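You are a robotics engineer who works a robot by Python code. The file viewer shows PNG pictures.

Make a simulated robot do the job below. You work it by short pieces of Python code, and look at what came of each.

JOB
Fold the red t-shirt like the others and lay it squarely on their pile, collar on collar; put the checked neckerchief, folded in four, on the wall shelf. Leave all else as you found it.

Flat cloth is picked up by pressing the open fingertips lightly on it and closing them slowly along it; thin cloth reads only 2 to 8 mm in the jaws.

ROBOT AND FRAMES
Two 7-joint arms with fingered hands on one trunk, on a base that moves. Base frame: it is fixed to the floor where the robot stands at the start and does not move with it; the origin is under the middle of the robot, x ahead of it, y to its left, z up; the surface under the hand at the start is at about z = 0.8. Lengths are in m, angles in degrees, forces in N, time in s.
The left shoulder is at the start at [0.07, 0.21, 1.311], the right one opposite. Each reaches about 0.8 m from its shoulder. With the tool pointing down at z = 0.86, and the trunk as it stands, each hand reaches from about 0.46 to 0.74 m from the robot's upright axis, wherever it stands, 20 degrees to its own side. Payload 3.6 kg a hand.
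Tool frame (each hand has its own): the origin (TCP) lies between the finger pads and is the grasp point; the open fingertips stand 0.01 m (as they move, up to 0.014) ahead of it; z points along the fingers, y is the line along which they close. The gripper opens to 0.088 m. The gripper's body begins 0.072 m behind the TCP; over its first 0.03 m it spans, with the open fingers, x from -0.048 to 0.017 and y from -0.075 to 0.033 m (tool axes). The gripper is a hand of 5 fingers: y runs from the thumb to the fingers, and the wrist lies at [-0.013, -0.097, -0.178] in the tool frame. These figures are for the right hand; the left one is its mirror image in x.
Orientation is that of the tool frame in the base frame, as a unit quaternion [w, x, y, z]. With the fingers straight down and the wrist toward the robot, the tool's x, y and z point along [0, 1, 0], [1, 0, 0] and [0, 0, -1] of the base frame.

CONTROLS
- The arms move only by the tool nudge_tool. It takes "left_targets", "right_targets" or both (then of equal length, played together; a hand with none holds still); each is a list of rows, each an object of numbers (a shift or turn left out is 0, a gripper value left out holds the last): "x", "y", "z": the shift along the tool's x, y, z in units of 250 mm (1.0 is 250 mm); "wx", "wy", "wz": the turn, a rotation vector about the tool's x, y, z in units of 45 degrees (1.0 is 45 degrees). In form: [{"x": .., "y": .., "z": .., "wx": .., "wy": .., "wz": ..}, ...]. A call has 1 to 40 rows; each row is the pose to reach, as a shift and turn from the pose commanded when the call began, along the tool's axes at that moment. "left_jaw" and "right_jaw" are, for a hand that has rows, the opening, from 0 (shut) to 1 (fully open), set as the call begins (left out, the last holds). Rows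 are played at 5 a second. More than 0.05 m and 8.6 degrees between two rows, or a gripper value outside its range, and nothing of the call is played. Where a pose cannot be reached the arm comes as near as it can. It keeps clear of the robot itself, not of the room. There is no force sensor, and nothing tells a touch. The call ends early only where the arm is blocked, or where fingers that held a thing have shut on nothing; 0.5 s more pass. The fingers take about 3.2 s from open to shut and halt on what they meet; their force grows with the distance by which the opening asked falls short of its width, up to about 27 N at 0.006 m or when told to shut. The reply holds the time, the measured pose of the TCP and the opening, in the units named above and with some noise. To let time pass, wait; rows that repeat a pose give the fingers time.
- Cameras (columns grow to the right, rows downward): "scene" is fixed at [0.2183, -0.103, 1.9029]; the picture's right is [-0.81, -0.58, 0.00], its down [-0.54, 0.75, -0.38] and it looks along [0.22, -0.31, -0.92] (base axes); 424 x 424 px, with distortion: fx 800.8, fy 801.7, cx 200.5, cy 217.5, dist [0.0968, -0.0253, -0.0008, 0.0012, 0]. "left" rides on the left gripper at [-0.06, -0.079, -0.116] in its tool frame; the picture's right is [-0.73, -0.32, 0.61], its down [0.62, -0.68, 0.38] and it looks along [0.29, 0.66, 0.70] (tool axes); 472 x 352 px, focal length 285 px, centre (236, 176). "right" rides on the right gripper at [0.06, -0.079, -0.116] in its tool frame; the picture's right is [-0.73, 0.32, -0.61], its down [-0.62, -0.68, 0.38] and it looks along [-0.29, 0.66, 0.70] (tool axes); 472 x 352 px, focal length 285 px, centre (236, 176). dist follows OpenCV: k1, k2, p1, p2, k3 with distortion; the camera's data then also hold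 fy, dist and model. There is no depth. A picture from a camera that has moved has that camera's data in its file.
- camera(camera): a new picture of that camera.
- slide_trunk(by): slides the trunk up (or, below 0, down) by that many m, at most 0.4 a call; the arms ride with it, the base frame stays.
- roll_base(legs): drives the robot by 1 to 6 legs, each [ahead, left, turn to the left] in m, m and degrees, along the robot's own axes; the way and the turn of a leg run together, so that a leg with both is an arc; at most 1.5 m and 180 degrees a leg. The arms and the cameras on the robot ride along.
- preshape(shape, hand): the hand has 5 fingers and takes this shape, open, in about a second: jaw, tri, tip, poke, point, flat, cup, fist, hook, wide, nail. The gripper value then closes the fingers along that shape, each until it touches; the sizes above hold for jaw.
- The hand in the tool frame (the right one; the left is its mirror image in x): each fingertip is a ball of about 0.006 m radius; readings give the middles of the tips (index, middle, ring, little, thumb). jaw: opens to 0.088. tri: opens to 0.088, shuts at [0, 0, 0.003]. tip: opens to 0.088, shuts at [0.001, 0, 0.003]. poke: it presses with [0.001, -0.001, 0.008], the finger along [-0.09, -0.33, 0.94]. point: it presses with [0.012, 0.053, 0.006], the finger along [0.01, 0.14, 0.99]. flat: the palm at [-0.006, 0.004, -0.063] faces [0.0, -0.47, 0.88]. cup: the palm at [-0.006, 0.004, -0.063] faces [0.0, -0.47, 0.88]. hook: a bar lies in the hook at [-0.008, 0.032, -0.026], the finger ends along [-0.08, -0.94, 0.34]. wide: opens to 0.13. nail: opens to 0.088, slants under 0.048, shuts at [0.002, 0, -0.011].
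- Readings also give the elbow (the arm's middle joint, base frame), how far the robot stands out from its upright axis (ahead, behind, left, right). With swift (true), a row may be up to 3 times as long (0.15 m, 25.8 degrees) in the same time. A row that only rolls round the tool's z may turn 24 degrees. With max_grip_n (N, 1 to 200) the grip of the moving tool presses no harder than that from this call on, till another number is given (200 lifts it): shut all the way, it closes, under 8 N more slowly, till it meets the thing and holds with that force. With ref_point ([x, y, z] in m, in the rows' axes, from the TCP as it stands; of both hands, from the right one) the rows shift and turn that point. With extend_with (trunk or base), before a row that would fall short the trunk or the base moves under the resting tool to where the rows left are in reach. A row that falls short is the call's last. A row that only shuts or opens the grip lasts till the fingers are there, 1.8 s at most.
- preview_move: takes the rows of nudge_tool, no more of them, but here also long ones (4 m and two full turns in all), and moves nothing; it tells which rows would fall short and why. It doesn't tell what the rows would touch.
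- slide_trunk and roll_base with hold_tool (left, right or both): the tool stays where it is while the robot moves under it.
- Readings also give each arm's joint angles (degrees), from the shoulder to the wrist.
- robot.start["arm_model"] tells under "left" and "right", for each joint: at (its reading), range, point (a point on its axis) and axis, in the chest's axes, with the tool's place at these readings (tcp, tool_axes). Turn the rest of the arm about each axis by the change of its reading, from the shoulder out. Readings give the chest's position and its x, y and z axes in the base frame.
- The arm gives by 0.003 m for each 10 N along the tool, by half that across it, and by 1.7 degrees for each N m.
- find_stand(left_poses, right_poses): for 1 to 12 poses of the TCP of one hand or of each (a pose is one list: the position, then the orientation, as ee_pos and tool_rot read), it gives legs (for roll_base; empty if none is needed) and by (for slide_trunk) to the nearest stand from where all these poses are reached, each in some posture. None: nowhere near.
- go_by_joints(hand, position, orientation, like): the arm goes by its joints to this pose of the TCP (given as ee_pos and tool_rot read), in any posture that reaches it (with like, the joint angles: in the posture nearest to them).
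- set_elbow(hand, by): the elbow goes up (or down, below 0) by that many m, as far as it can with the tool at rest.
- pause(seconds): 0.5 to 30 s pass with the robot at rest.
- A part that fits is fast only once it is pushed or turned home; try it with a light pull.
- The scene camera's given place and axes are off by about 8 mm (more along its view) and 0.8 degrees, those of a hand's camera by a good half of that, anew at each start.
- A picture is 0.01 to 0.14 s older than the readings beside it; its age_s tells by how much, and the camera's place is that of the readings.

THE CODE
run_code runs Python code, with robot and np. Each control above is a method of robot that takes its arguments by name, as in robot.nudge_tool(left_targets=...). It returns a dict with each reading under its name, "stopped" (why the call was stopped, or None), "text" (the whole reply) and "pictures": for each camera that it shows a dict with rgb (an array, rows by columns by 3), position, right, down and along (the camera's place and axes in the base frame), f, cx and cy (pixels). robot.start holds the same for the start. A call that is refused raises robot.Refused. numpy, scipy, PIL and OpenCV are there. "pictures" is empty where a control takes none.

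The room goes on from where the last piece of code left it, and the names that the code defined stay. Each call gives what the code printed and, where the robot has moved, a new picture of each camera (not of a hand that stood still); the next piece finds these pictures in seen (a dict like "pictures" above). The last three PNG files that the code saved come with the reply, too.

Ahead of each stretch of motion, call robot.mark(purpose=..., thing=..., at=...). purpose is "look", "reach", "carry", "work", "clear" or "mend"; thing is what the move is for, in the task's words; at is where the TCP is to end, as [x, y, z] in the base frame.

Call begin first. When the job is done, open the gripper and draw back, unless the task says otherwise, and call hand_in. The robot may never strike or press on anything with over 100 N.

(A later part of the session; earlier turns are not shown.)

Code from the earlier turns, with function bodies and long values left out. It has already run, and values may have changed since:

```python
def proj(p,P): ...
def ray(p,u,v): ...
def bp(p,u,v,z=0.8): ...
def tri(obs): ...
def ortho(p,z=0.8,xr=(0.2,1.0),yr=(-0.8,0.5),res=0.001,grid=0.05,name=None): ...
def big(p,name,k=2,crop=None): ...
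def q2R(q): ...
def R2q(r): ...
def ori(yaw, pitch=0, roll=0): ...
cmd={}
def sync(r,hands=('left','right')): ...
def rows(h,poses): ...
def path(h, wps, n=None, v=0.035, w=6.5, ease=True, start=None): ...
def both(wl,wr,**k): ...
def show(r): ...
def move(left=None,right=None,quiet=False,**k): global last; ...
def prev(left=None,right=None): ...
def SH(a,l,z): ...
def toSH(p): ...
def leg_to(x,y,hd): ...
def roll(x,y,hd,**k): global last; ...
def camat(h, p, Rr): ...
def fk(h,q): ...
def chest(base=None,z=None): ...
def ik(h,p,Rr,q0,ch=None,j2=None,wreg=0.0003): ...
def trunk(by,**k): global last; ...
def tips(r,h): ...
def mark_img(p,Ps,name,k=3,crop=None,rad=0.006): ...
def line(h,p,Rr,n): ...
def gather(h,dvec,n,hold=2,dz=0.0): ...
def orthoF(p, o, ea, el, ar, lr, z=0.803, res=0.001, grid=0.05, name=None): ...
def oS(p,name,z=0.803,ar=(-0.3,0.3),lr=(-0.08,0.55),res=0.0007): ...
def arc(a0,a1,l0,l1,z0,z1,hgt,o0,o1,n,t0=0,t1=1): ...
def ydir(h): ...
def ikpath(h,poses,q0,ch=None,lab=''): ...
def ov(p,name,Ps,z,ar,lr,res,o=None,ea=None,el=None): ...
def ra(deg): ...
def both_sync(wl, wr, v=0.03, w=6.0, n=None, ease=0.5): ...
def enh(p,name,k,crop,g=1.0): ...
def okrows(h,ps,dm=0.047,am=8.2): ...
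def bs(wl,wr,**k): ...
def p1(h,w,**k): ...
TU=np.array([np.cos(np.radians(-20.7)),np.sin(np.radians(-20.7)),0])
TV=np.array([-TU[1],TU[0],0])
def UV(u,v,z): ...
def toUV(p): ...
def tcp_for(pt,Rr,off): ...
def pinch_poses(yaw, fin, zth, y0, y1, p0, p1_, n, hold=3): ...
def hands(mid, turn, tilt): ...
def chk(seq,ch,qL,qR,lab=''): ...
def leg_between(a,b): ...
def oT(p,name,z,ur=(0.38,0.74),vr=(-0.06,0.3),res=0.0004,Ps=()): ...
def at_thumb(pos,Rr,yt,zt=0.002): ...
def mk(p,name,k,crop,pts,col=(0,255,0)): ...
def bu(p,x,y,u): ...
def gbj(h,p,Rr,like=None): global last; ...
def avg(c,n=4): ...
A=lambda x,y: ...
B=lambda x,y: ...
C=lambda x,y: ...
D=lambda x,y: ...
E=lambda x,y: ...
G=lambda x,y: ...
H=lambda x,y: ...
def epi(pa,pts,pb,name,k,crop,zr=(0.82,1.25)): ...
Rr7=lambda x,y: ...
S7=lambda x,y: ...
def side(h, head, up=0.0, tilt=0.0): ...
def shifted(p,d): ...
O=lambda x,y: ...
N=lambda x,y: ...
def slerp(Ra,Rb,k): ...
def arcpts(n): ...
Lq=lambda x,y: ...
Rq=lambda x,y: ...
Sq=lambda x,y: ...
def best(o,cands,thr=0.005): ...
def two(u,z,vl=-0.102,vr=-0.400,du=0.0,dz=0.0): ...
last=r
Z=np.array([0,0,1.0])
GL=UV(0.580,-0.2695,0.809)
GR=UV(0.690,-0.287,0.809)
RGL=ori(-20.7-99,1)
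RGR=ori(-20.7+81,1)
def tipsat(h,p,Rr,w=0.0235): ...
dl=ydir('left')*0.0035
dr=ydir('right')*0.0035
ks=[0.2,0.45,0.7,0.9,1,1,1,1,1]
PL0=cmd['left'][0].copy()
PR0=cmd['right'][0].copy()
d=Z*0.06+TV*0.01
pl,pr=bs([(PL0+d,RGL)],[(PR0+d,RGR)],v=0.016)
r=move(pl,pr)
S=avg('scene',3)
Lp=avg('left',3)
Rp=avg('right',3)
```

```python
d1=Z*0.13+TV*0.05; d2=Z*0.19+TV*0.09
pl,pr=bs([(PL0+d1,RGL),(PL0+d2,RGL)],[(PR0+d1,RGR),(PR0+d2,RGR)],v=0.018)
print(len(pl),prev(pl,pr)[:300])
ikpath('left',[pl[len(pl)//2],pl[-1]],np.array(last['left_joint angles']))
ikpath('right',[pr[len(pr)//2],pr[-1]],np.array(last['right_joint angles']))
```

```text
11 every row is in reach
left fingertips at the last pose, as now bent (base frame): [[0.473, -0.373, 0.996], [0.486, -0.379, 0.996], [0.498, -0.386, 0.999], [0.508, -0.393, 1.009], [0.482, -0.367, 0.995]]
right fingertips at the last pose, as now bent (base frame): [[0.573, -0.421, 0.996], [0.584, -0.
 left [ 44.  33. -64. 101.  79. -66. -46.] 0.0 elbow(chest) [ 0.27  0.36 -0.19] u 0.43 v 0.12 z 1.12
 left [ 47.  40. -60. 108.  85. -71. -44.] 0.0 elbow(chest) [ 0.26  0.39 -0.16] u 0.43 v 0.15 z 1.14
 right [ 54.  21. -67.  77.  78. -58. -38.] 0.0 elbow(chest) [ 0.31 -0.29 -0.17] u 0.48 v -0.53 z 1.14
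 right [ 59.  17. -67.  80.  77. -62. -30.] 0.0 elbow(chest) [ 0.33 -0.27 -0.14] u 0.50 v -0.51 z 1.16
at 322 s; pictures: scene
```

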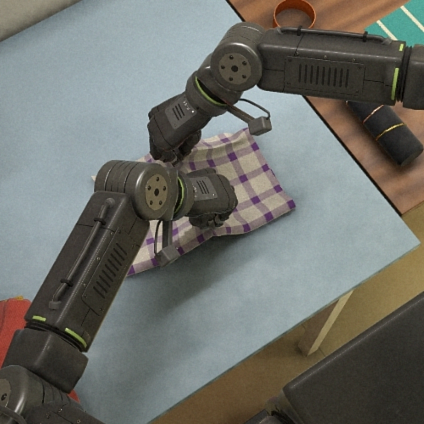

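```python
r=move(pl,pr)
print(toUV(np.array(r['left_elbow'])))
S=avg('scene',3); Lp=avg('left',3); Rp=avg('right',3)
enh(S,'s.png',3,(60,80,360,320)); enh(Lp,'l.png',2,(0,0,472,352)); enh(Rp,'r.png',2,(0,0,472,352))
```

```text
t 325.3 stopped None
left [ 0.4771 -0.3757  0.9988] err mm [-0.3  0.3 -0.2] ang 0.4 grip 0.0 J [48.5, 40.9, -62.1, 108.7, 86.4, -68.9, -44.1] elb [0.455, -0.014, 1.152]
right [ 0.5764 -0.4246  0.9991] err mm [-1.2  0.5  0.1] ang 0.1 grip 0.0 J [59.3, 17.7, -68.1, 80.9, 76.5, -61.2, -28.8] elb [0.281, -0.664, 1.163]
[0.43057568 0.14773484 1.152     ]
at 326 s; pictures: scene, right, left, s.png, l.png, r.png
```

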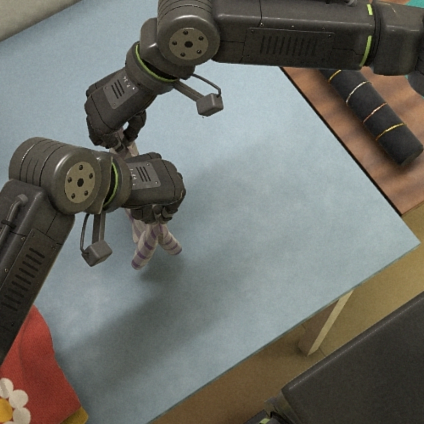

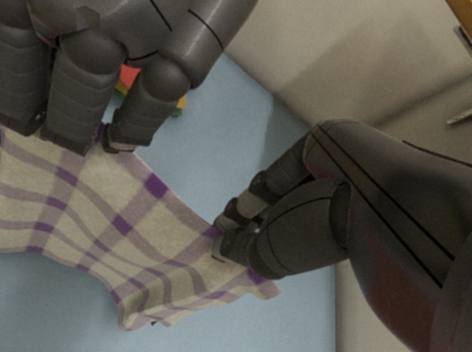

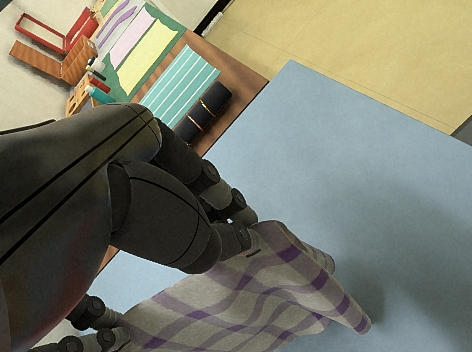

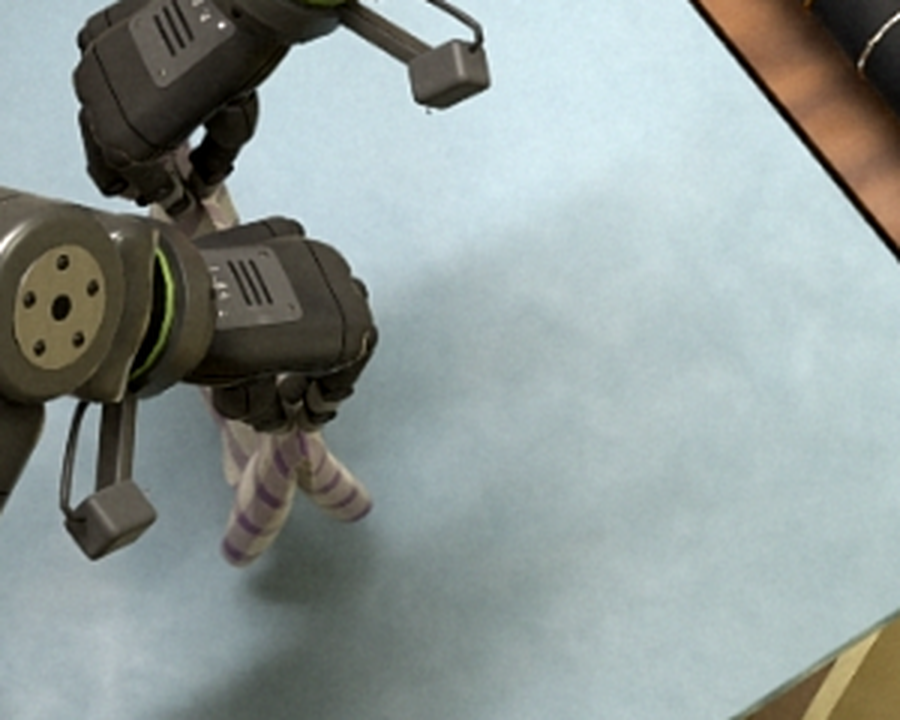

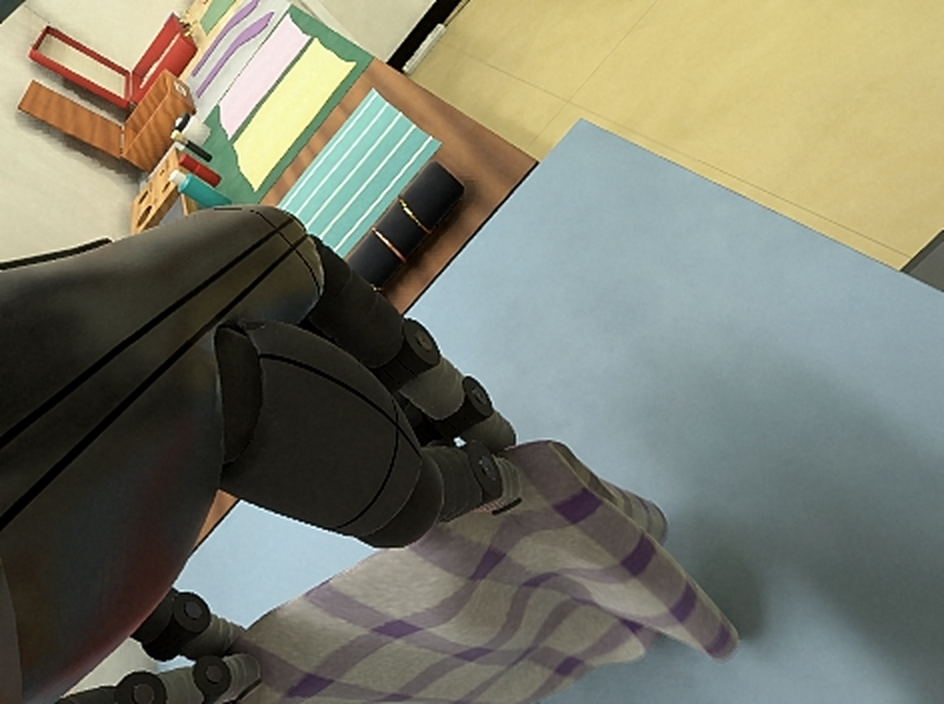

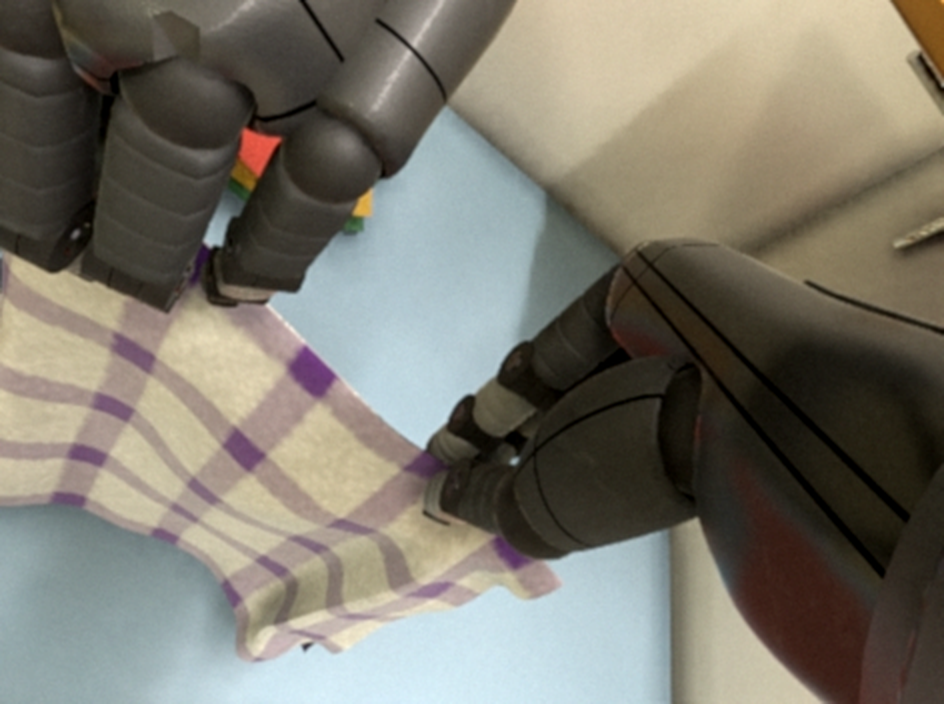

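```python
for nm,a in [('A',[(S,139,266),(Lp,366,324)]),('B',[(S,182,250),(Lp,331,262)])]:
    t=tri(a); print(nm,t, toUV(t[0]) if isinstance(t,tuple) else toUV(t))
print(toUV(cmd['left'][0]),toUV(cmd['right'][0]))
enh(Rp,'r.png',4,(0,110,300,352)); enh(Lp,'l.png',4,(100,190,400,352))
```

```text
A (array([ 0.50252416, -0.34865229,  0.83120745]), [0.001350646659148447, 0.0013506466591486166]) [ 0.59332303 -0.14851505  0.83120745]
B (array([ 0.47269806, -0.41052131,  0.80464248]), [0.0019914886070668426, 0.001991488607066872]) [ 0.58729153 -0.21693284  0.80464248]
[ 0.57945248 -0.18295691  0.999     ] [ 0.69054752 -0.19354309  0.999     ]
at 326 s; pictures: r.png, l.png
```

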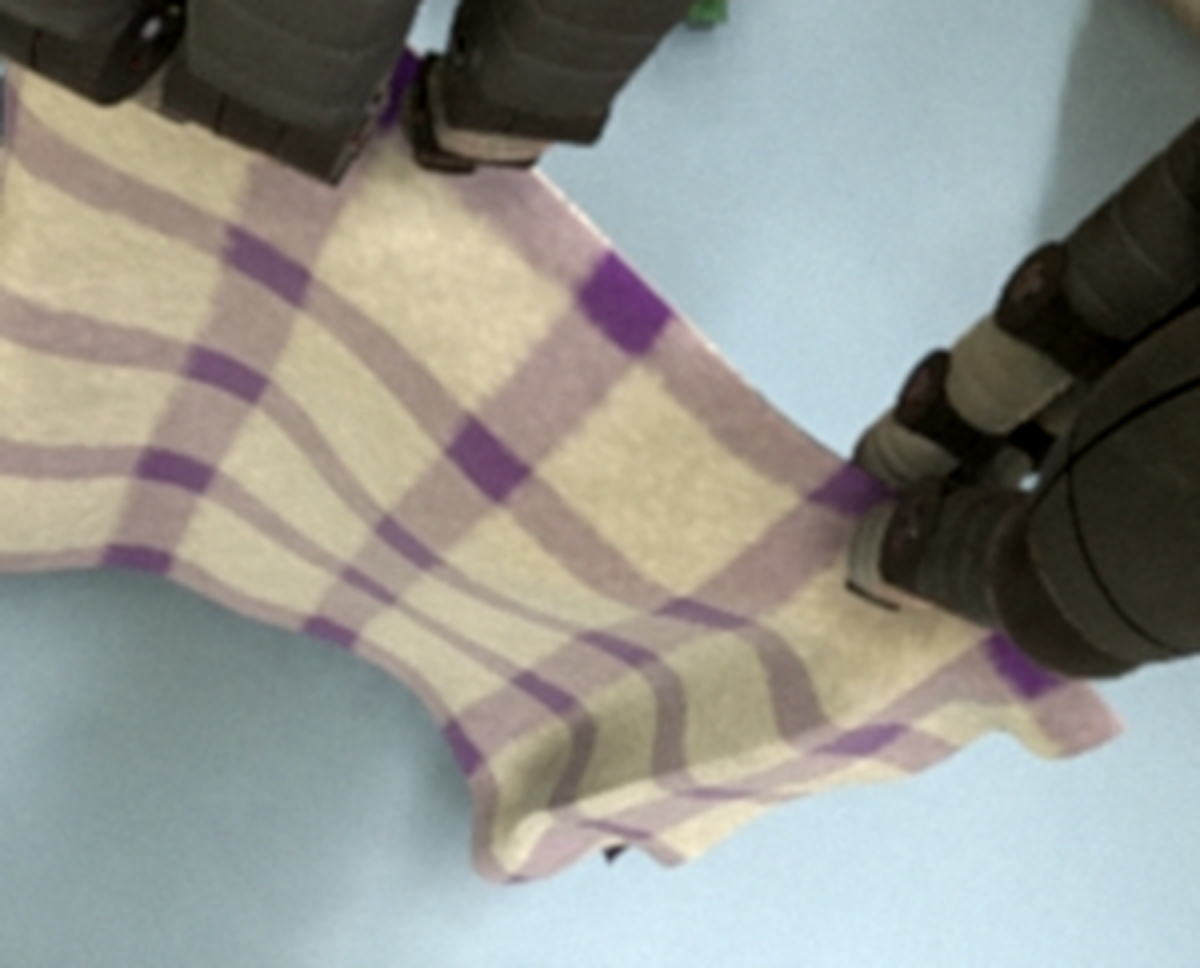

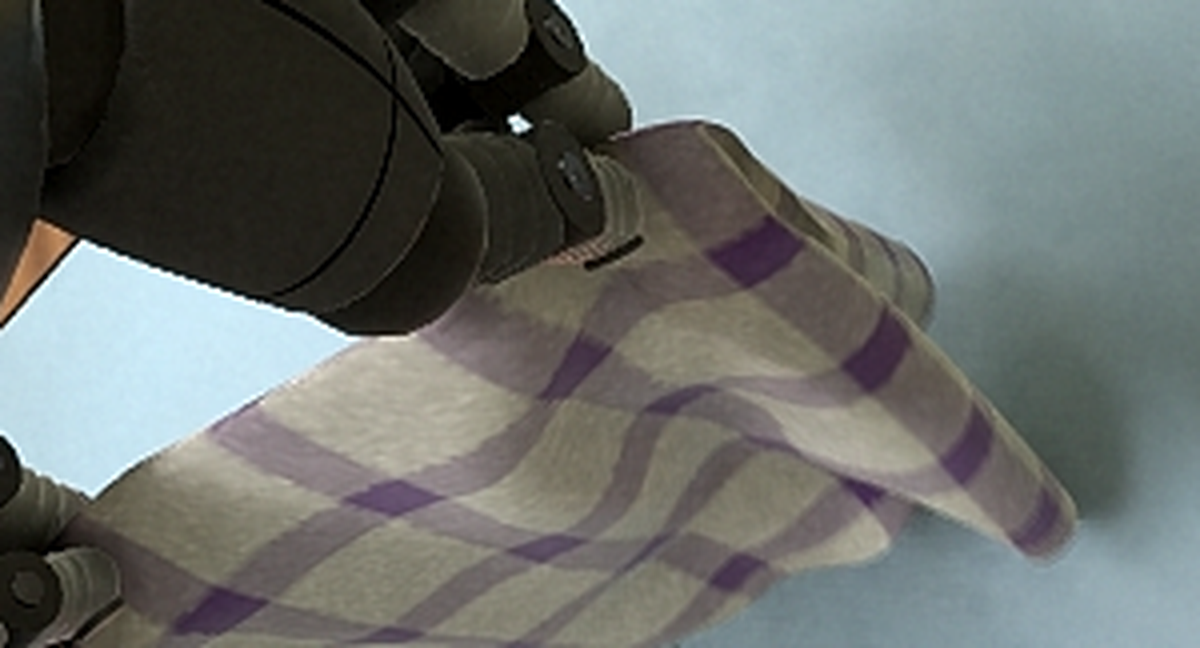

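```python
A0=cmd['left'][0].copy(); B0=cmd['right'][0].copy()
sp=(B0-A0); sp[2]=0; sp/=np.linalg.norm(sp); dr_=np.array([sp[1],-sp[0],0])   # to the right, square to the spine
print('dir',dr_@TU,dr_@TV)
W=[(0.025,0.975),(0.085,0.948),(0.145,0.893),(0.195,0.835),(0.212,0.816)]
def at(P,s,z): q=P+dr_*s; q[2]=z; return q
wl=[(at(A0,s,z),RGL) for s,z in W]; wr=[(at(B0,s,z),RGR) for s,z in W]
pl,pr=bs(wl,wr,v=0.026)
print(len(pl),prev(pl,pr)[:60]); print(toUV(wl[-1][0]),toUV(wr[-1][0]))
ikpath('left',[pl[len(pl)//2],pl[-1]],np.array(last['left_joint angles']))
ikpath('right',[pr[len(pr)//2],pr[-1]],np.array(last['right_joint angles']))
if prev(pl,pr).startswith('every'):
    robot.mark(purpose='work',thing='checked neckerchief',at=[float(x) for x in wl[-1][0]])
    r=move(pl,pr)
    S=avg('scene',3); Lp=avg('left',3); Rp=avg('right',3)
    enh(S,'s.png',3,(90,60,390,300)); enh(Lp,'l.png',2,(0,0,472,352)); enh(Rp,'r.png',2,(0,0,472,352))
```

```text
dir -0.09485972273936913 -0.9954906493793954
14 every row is in reach
left fingertips at the last pose, as n
[ 0.55934222 -0.39400093  0.816     ] [ 0.67043726 -0.40458711  0.816     ]
 left [ 44.  17. -72.  89.  70. -59. -40.] 0.0 elbow(chest) [ 0.28  0.28 -0.21] u 0.45 v 0.03 z 1.10
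 left [ 40.  -0. -76.  62.  69. -50. -51.] 0.0 elbow(chest) [ 0.27  0.18 -0.23] u 0.44 v -0.06 z 1.08
 right [ 47.  34. -65.  80.  85. -55. -52.] 0.0 elbow(chest) [ 0.27 -0.36 -0.17] u 0.44 v -0.60 z 1.13
 right [ 39.  34. -60.  64.  93. -53. -75.] 0.0 elbow(chest) [ 0.25 -0.36 -0.2 ] u 0.42 v -0.60 z 1.11
t 330.0 stopped None
left [ 0.3824 -0.566   0.8167] err mm [-1.6  0.3  0.7] ang 0.4 grip 0.0 J [39.5, 0.7, -75.1, 63.8, 68.3, -50.3, -50.9] elb [0.387, -0.208, 1.075]
right [ 0.4829 -0.6167  0.8159] err mm [-1.2 -1.2 -0.1] ang 0.3 grip 0.0 J [39.4, 34.3, -61.8, 65.3, 93.7, -52.2, -74.0] elb [0.173, -0.713, 1.109]
at 330 s; pictures: scene, right, left, s.png, l.png, r.png
```

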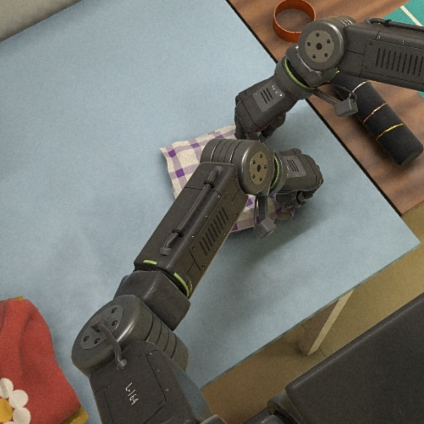

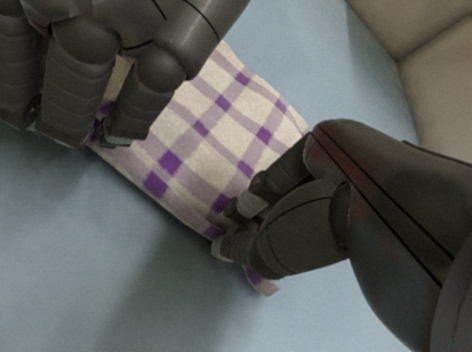

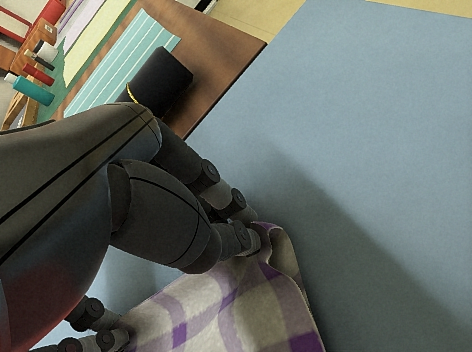

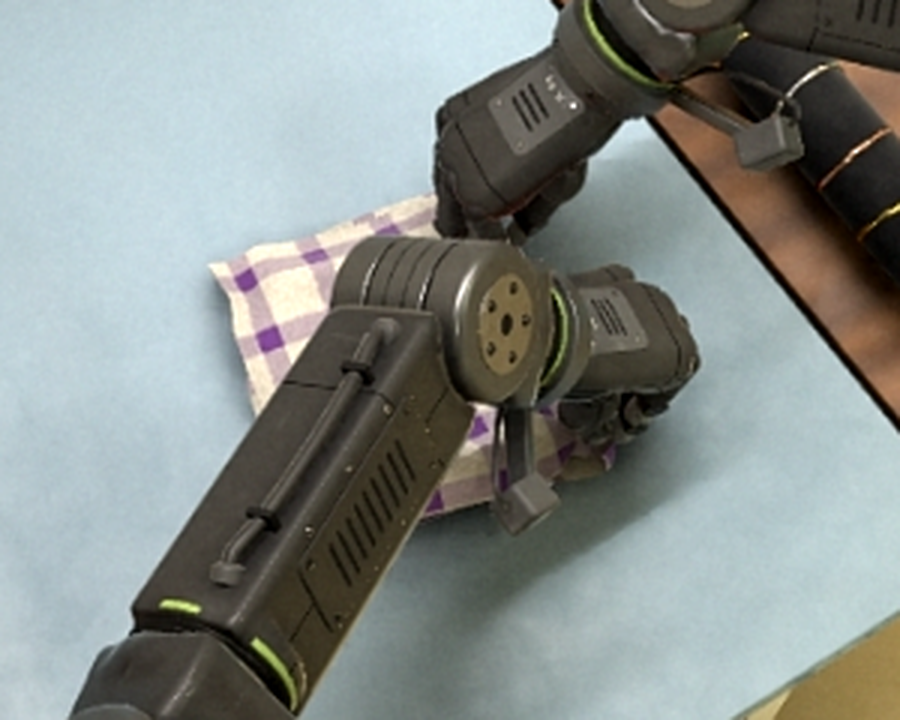

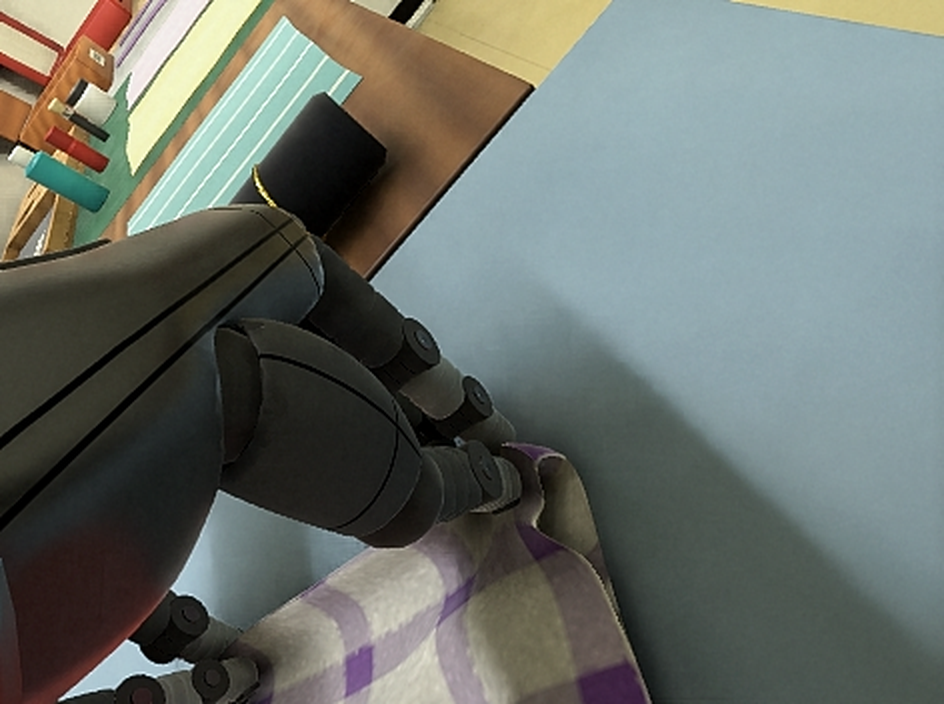

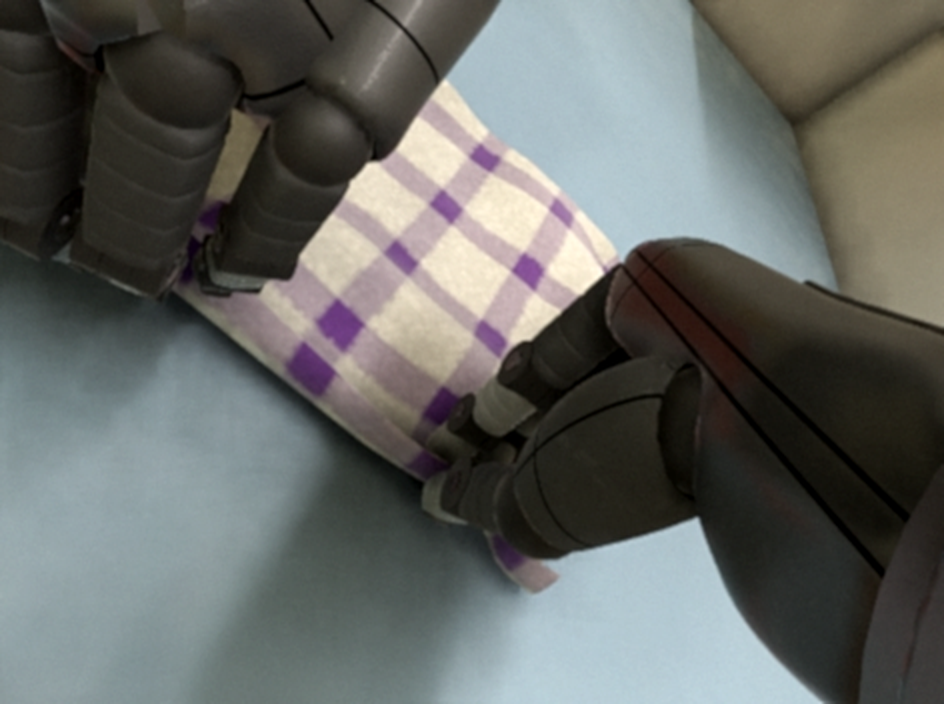

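```python
A1=cmd['left'][0].copy(); B1=cmd['right'][0].copy()
robot.mark(purpose='clear',thing='checked neckerchief',at=[float(x) for x in B1+Z*0.012])
ks=[0.001,0.002,0.004,0.006,0.008,0.010,0.012]
r=move([(A1+Z*k,RGL) for k in ks],[(B1+Z*k,RGR) for k in ks],left_jaw=0.42,right_jaw=0.5)
print(r['left_grip_width'],r['right_grip_width'])
S=avg('scene',3); Lp=avg('left',3); Rp=avg('right',3)
enh(S,'s.png',3,(90,60,390,300)); enh(Lp,'l.png',2,(0,0,472,352)); enh(Rp,'r.png',2,(0,0,472,352))
```

```text
t 332.7 stopped None
left [ 0.3826 -0.5662  0.8283] err mm [-1.4  0.1  0.3] ang 0.3 grip 0.0384 J [40.1, 1.6, -75.0, 66.6, 67.5, -51.5, -48.5] elb [0.391, -0.205, 1.077]
right [ 0.4838 -0.6157  0.8278] err mm [-0.3 -0.2 -0.2] ang 0.3 grip 0.0446 J [39.9, 35.6, -61.8, 68.1, 92.9, -52.7, -71.5] elb [0.17, -0.718, 1.113]
0.0384 0.0446
at 333 s; pictures: scene, right, left, s.png, l.png, r.png
```

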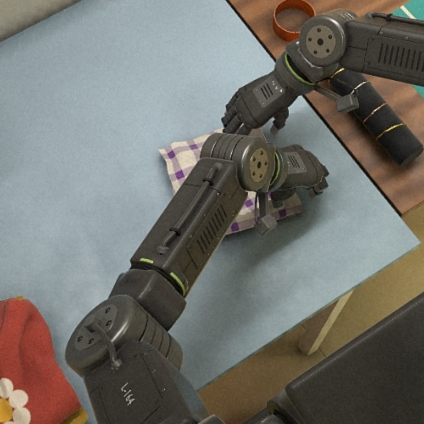

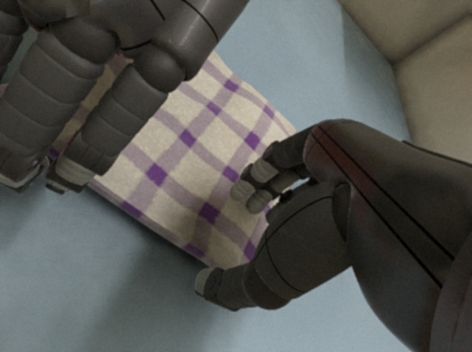

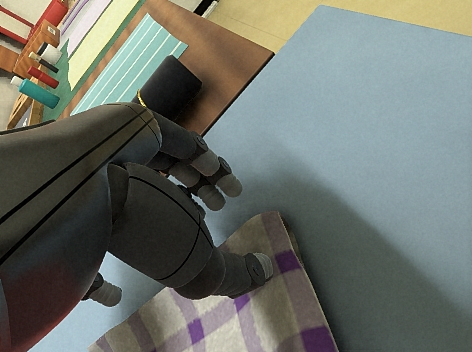

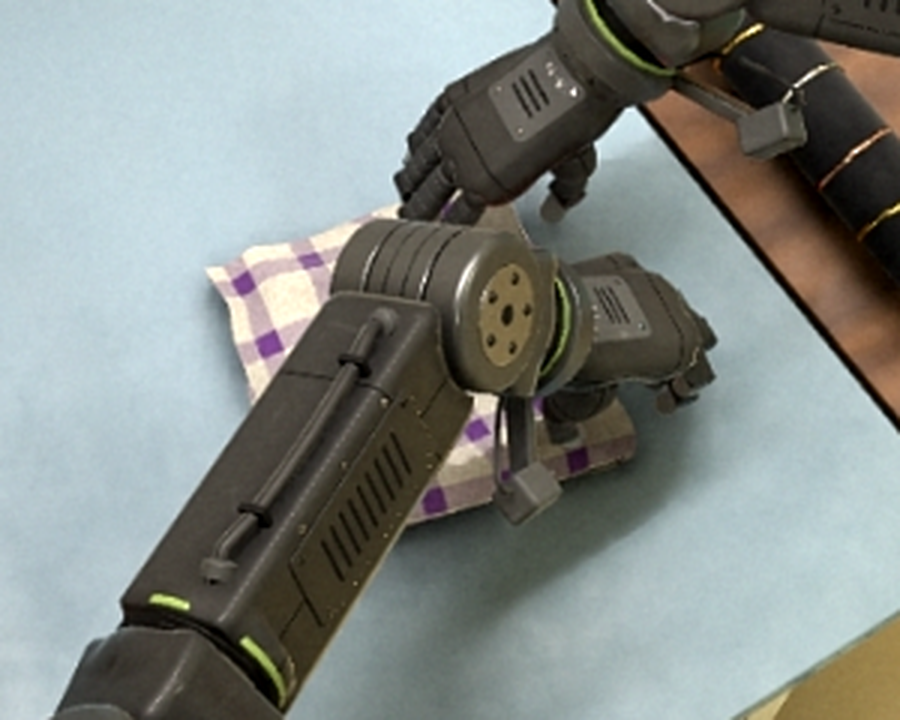

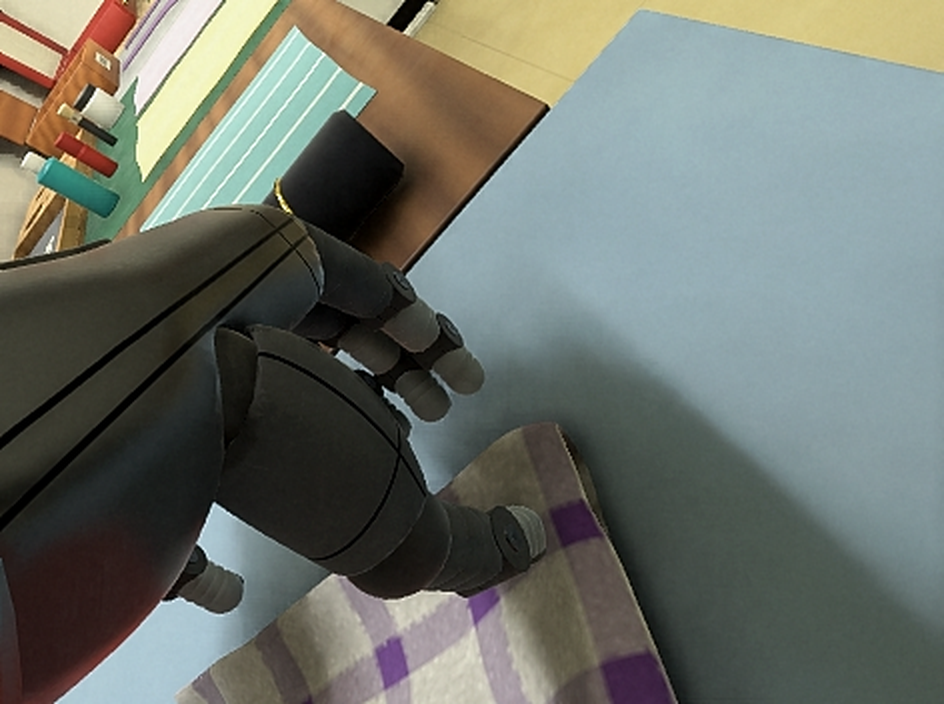

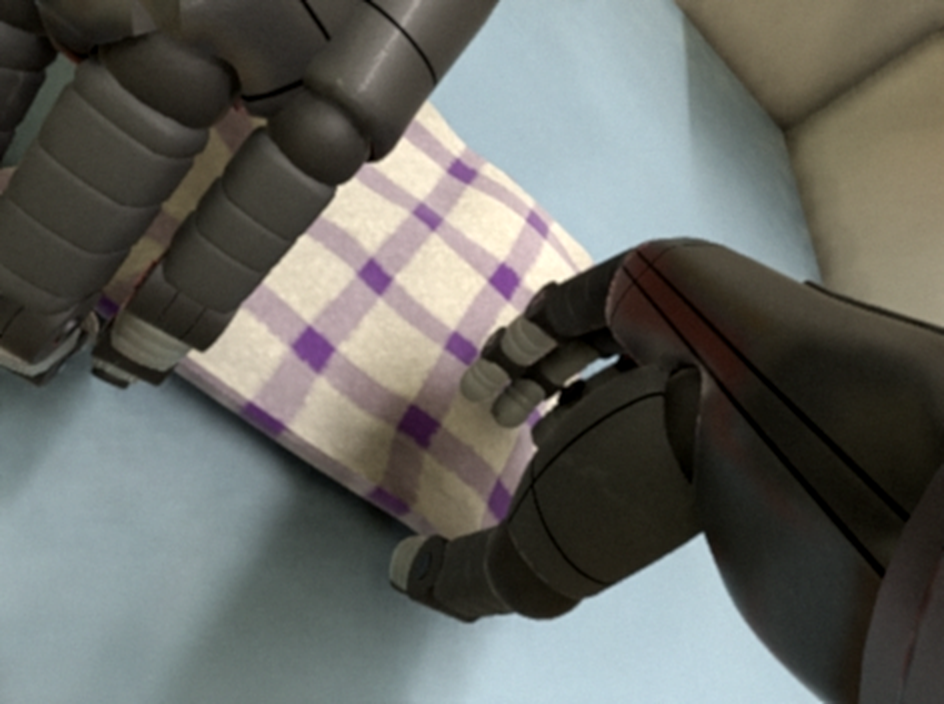

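```python
def T(a):
    t=tri(a); return toUV(t[0]).round(4),np.round(t[1],4)
print('near spine corner',T([(Lp,278,212),(S,301.5,209)]))
for nm,p,x,y in [('near sp S',S,301.5,210),('far sp S',S,260.7,128.3),('far left S',S,158.3,149.3),('near edge S',S,228,234),
                 ('spine L1',Lp,221,247),('spine L2',Lp,166,288),('spine L3',Lp,89,347),('spine R1',Rp,88,186),('spine R2',Rp,150,226),('spine R3',Rp,210,267),('left edge R',Rp,215,51),('left edge R2',Rp,296,131)]:
    print(nm,[toUV(bp(p,x,y,z)).round(3)[:2] for z in (0.806,0.812,0.82)])
# checks on top
print('check',T([(Rp,156,173),(Lp,195,331)]))
oT(S,'o.png',0.81,(0.48,0.76),(-0.46,-0.18),0.0004)
oT(Rp,'o2.png',0.812,(0.48,0.76),(-0.46,-0.18),0.0004)
oT(Lp,'o3.png',0.812,(0.48,0.76),(-0.46,-0.18),0.0004)
```

```text
near spine corner (array([ 0.5415, -0.3991,  0.8096]), array([0.0022, 0.0022]))
near sp S [array([ 0.543, -0.4  ]), array([ 0.542, -0.398]), array([ 0.54 , -0.395])]
far sp S [array([ 0.689, -0.429]), array([ 0.687, -0.427]), array([ 0.683, -0.424])]
far left S [array([ 0.746, -0.277]), array([ 0.743, -0.276]), array([ 0.74 , -0.274])]
near edge S [array([ 0.572, -0.288]), array([ 0.57 , -0.286]), array([ 0.568, -0.284])]
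spine L1 [array([ 0.584, -0.413]), array([ 0.58 , -0.408]), array([ 0.576, -0.402])]
spine L2 [array([ 0.636, -0.423]), array([ 0.631, -0.417]), array([ 0.624, -0.411])]
spine L3 [array([ 0.728, -0.438]), array([ 0.719, -0.432]), array([ 0.706, -0.425])]
spine R1 [array([ 0.6 , -0.41]), array([ 0.6  , -0.413]), array([ 0.6  , -0.416])]
spine R2 [array([ 0.635, -0.414]), array([ 0.633, -0.416]), array([ 0.631, -0.42 ])]
spine R3 [array([ 0.675, -0.419]), array([ 0.671, -0.422]), array([ 0.667, -0.425])]
left edge R [array([ 0.626, -0.245]), array([ 0.625, -0.255]), array([ 0.623, -0.269])]
left edge R2 [array([ 0.73 , -0.259]), array([ 0.724, -0.269]), array([ 0.716, -0.281])]
check (array([ 0.6257, -0.3836,  0.8051]), array([0.0004, 0.0004]))
at 333 s; pictures: o.png, o2.png, o3.png
```

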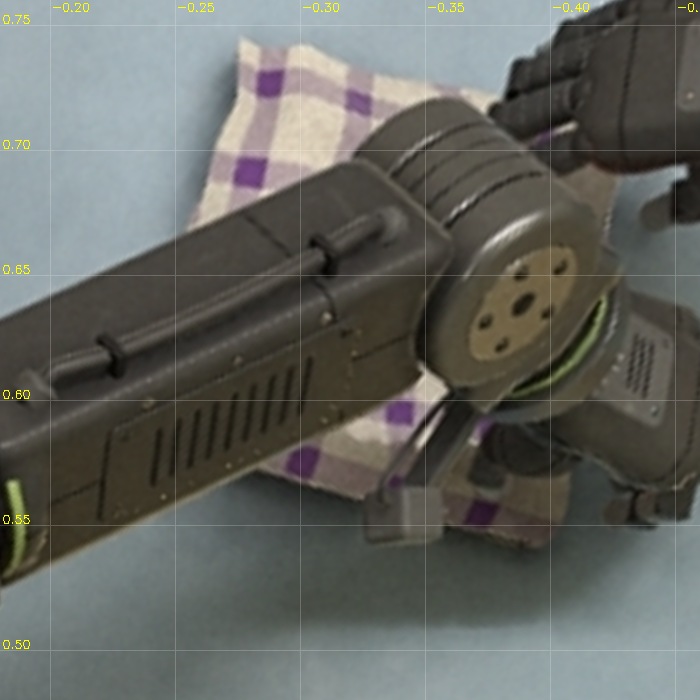

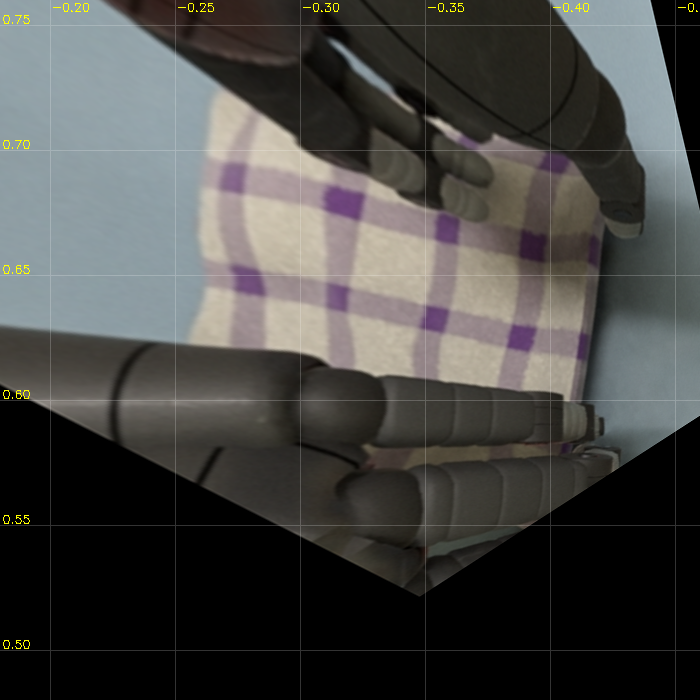

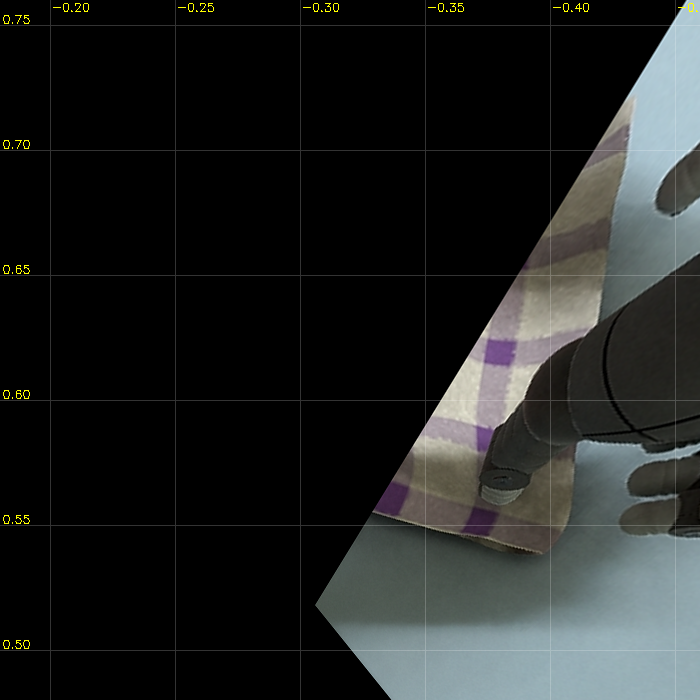

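```python
GS=UV(0.629,-0.383,0.810); RGS=ori(-20.7-98.7,1)
wl=[(UV(0.562,-0.394,0.843),RGL),(UV(0.60,-0.387,0.848),RGS),(GS+Z*0.028,RGS)]
wr=[(UV(0.683,-0.445,0.885),RGR),(UV(0.68,-0.525,0.94),RGR),(UV(0.67,-0.55,0.955),RGR)]
pl,pr=bs(wl,wr,v=0.028)
t=prev(pl,pr); print(len(pl),t[:200])
ikpath('left',[pl[-1],(GS,RGS)],np.array(last['left_joint angles']))
ikpath('right',[pr[-1]],np.array(last['right_joint angles']))
if t.startswith('every'):
    robot.mark(purpose='reach',thing='checked neckerchief',at=[float(x) for x in GS])
    r=move(pl,pr,left_jaw=0.38)
    S=avg('scene',3); Lp=avg('left',3); Rp=avg('right',3)
    pts=tipsat('left',GS,RGS,0.023)
    mk(S,'s.png',3,(90,60,390,300),pts); mk(Lp,'l.png',2,(0,0,472,352),pts); mk(Rp,'r.png',2,(0,0,472,352),pts)
```

```text
9 every row is in reach
left fingertips at the last pose, as now bent (base frame): [[0.436, -0.599, 0.836], [0.447, -0.607, 0.836], [0.459, -0.614, 0.839], [0.47, -0.622, 0.85], [0.464, -0.559, 0.836]]
 left [ 46.  -5. -68.  47.  76. -55. -64.] 0.0 elbow(chest) [ 0.29  0.16 -0.2 ] u 0.46 v -0.08 z 1.10
 left [ 45. -10. -67.  36.  79. -52. -73.] 0.0 elbow(chest) [ 0.29  0.14 -0.2 ] u 0.46 v -0.11 z 1.10
 right [ 45.  56. -54.  76. 105. -69. -77.] 0.0 elbow(chest) [ 0.22 -0.45 -0.12] u 0.39 v -0.69 z 1.18
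t 335.0 stopped None
left [ 0.4516 -0.5805  0.8385] err mm [-1.4  0.1  0.5] ang 0.4 grip 0.0332 J [49.0, -3.0, -76.0, 49.1, 83.5, -51.4, -62.7] elb [0.411, -0.239, 1.112]
right [ 0.4318 -0.7516  0.955 ] err mm [-0.5 -0.3  0. ] ang 0.4 grip 0.0446 J [45.0, 56.5, -53.9, 77.5, 105.4, -68.6, -76.1] elb [0.108, -0.786, 1.185]
at 335 s; pictures: scene, right, left, s.png, l.png, r.png
```

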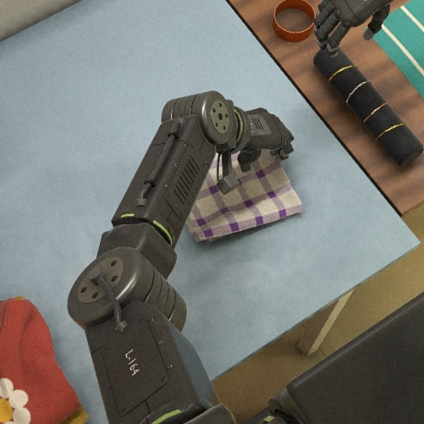

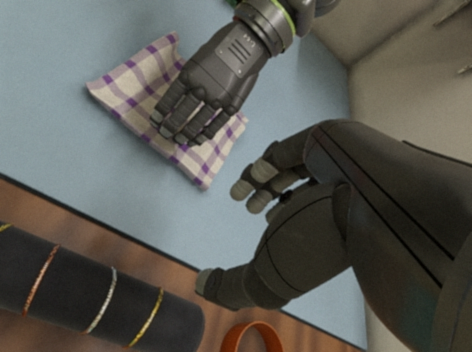

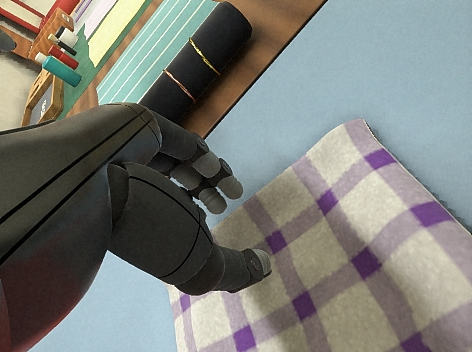

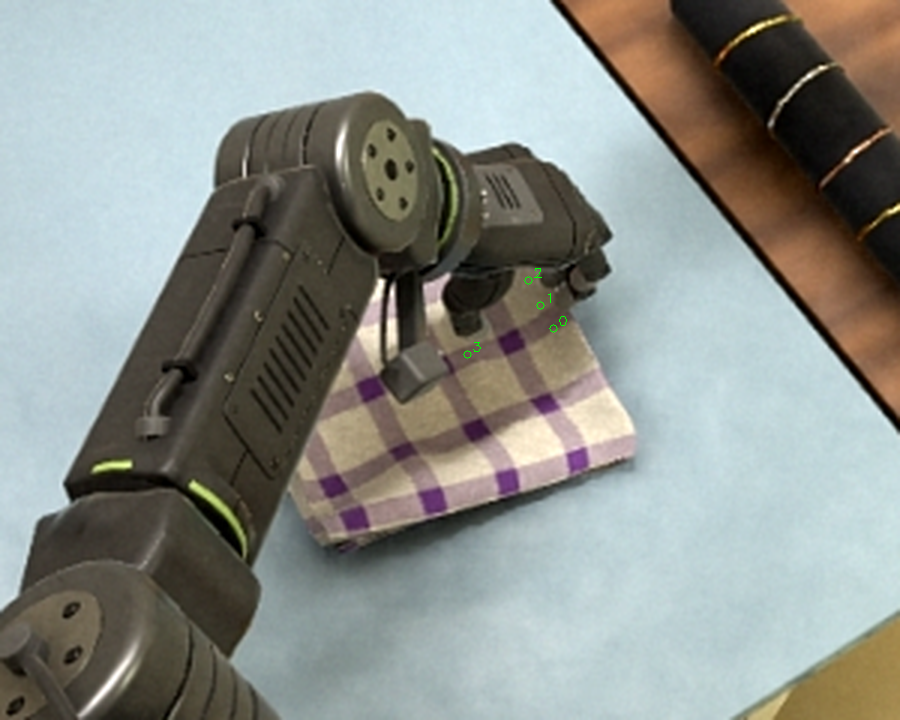

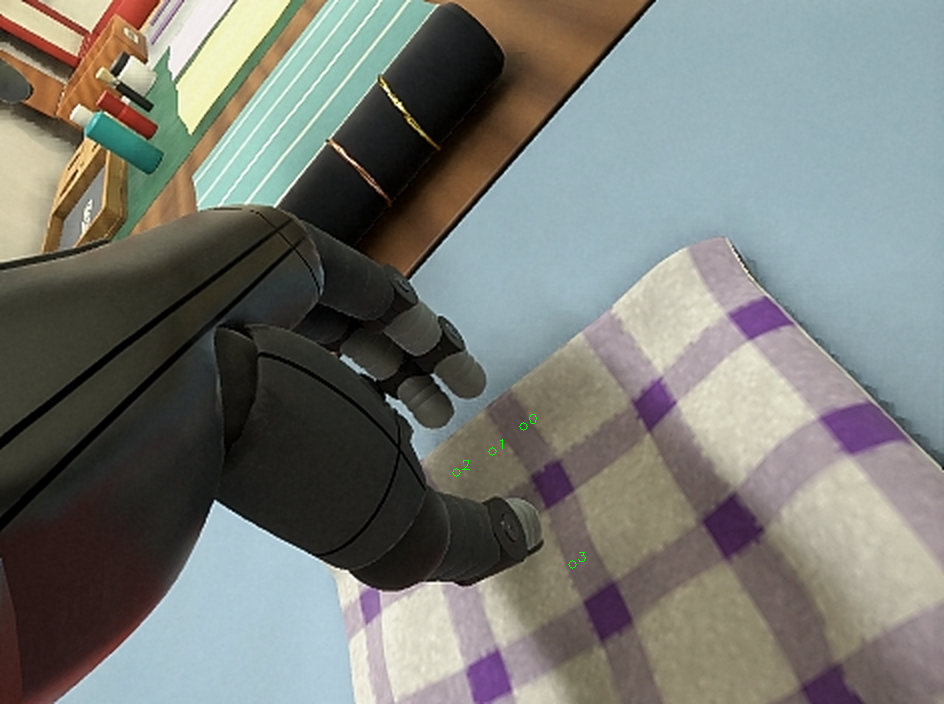

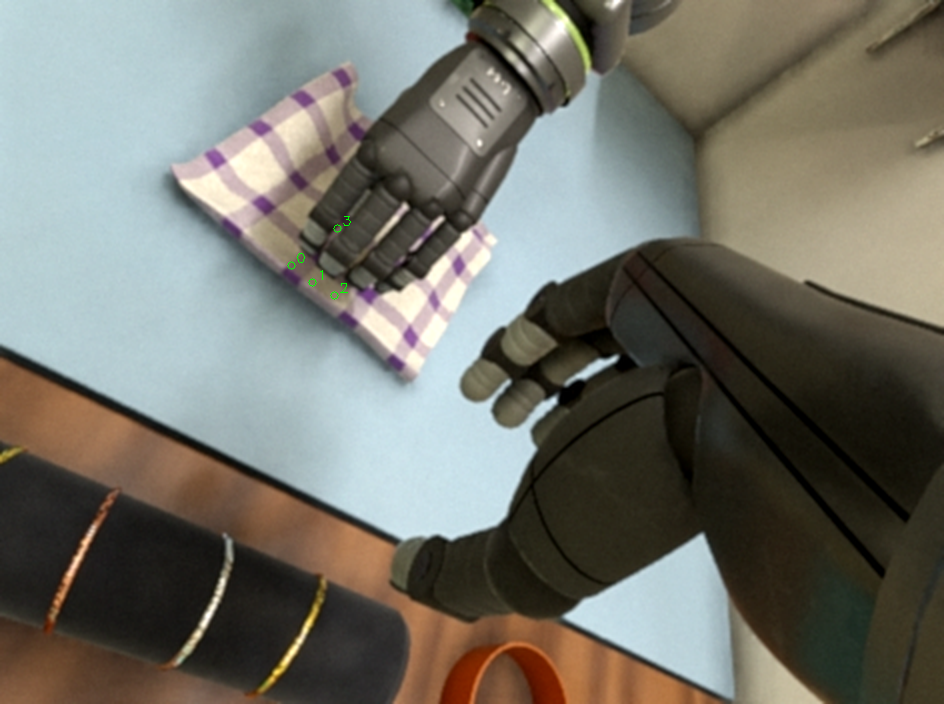

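```python
S=avg('scene',6); Rp=avg('right',6)
enh(S,'s.png',7,(175,140,315,255)); enh(Rp,'r.png',5,(70,15,270,205))
print('near-left corner',T([(S,200,241),(Rp,174,32)]), 'near spine',T([(S,301,210),(Rp,86,84)]))
for nm,x,y in [('far spine',206,189),('far left',248,120)]: print(nm,toUV(bp(Rp,x,y,0.81)).round(3))
```

```text
near-left corner (array([ 0.5823, -0.2429,  0.8261]), array([0.0028, 0.0028])) near spine (array([ 0.5444, -0.3972,  0.8107]), array([0.0019, 0.0019]))
far spine [ 0.711 -0.43   0.81 ]
far left [ 0.743 -0.273  0.81 ]
at 335 s; pictures: s.png, r.png
```

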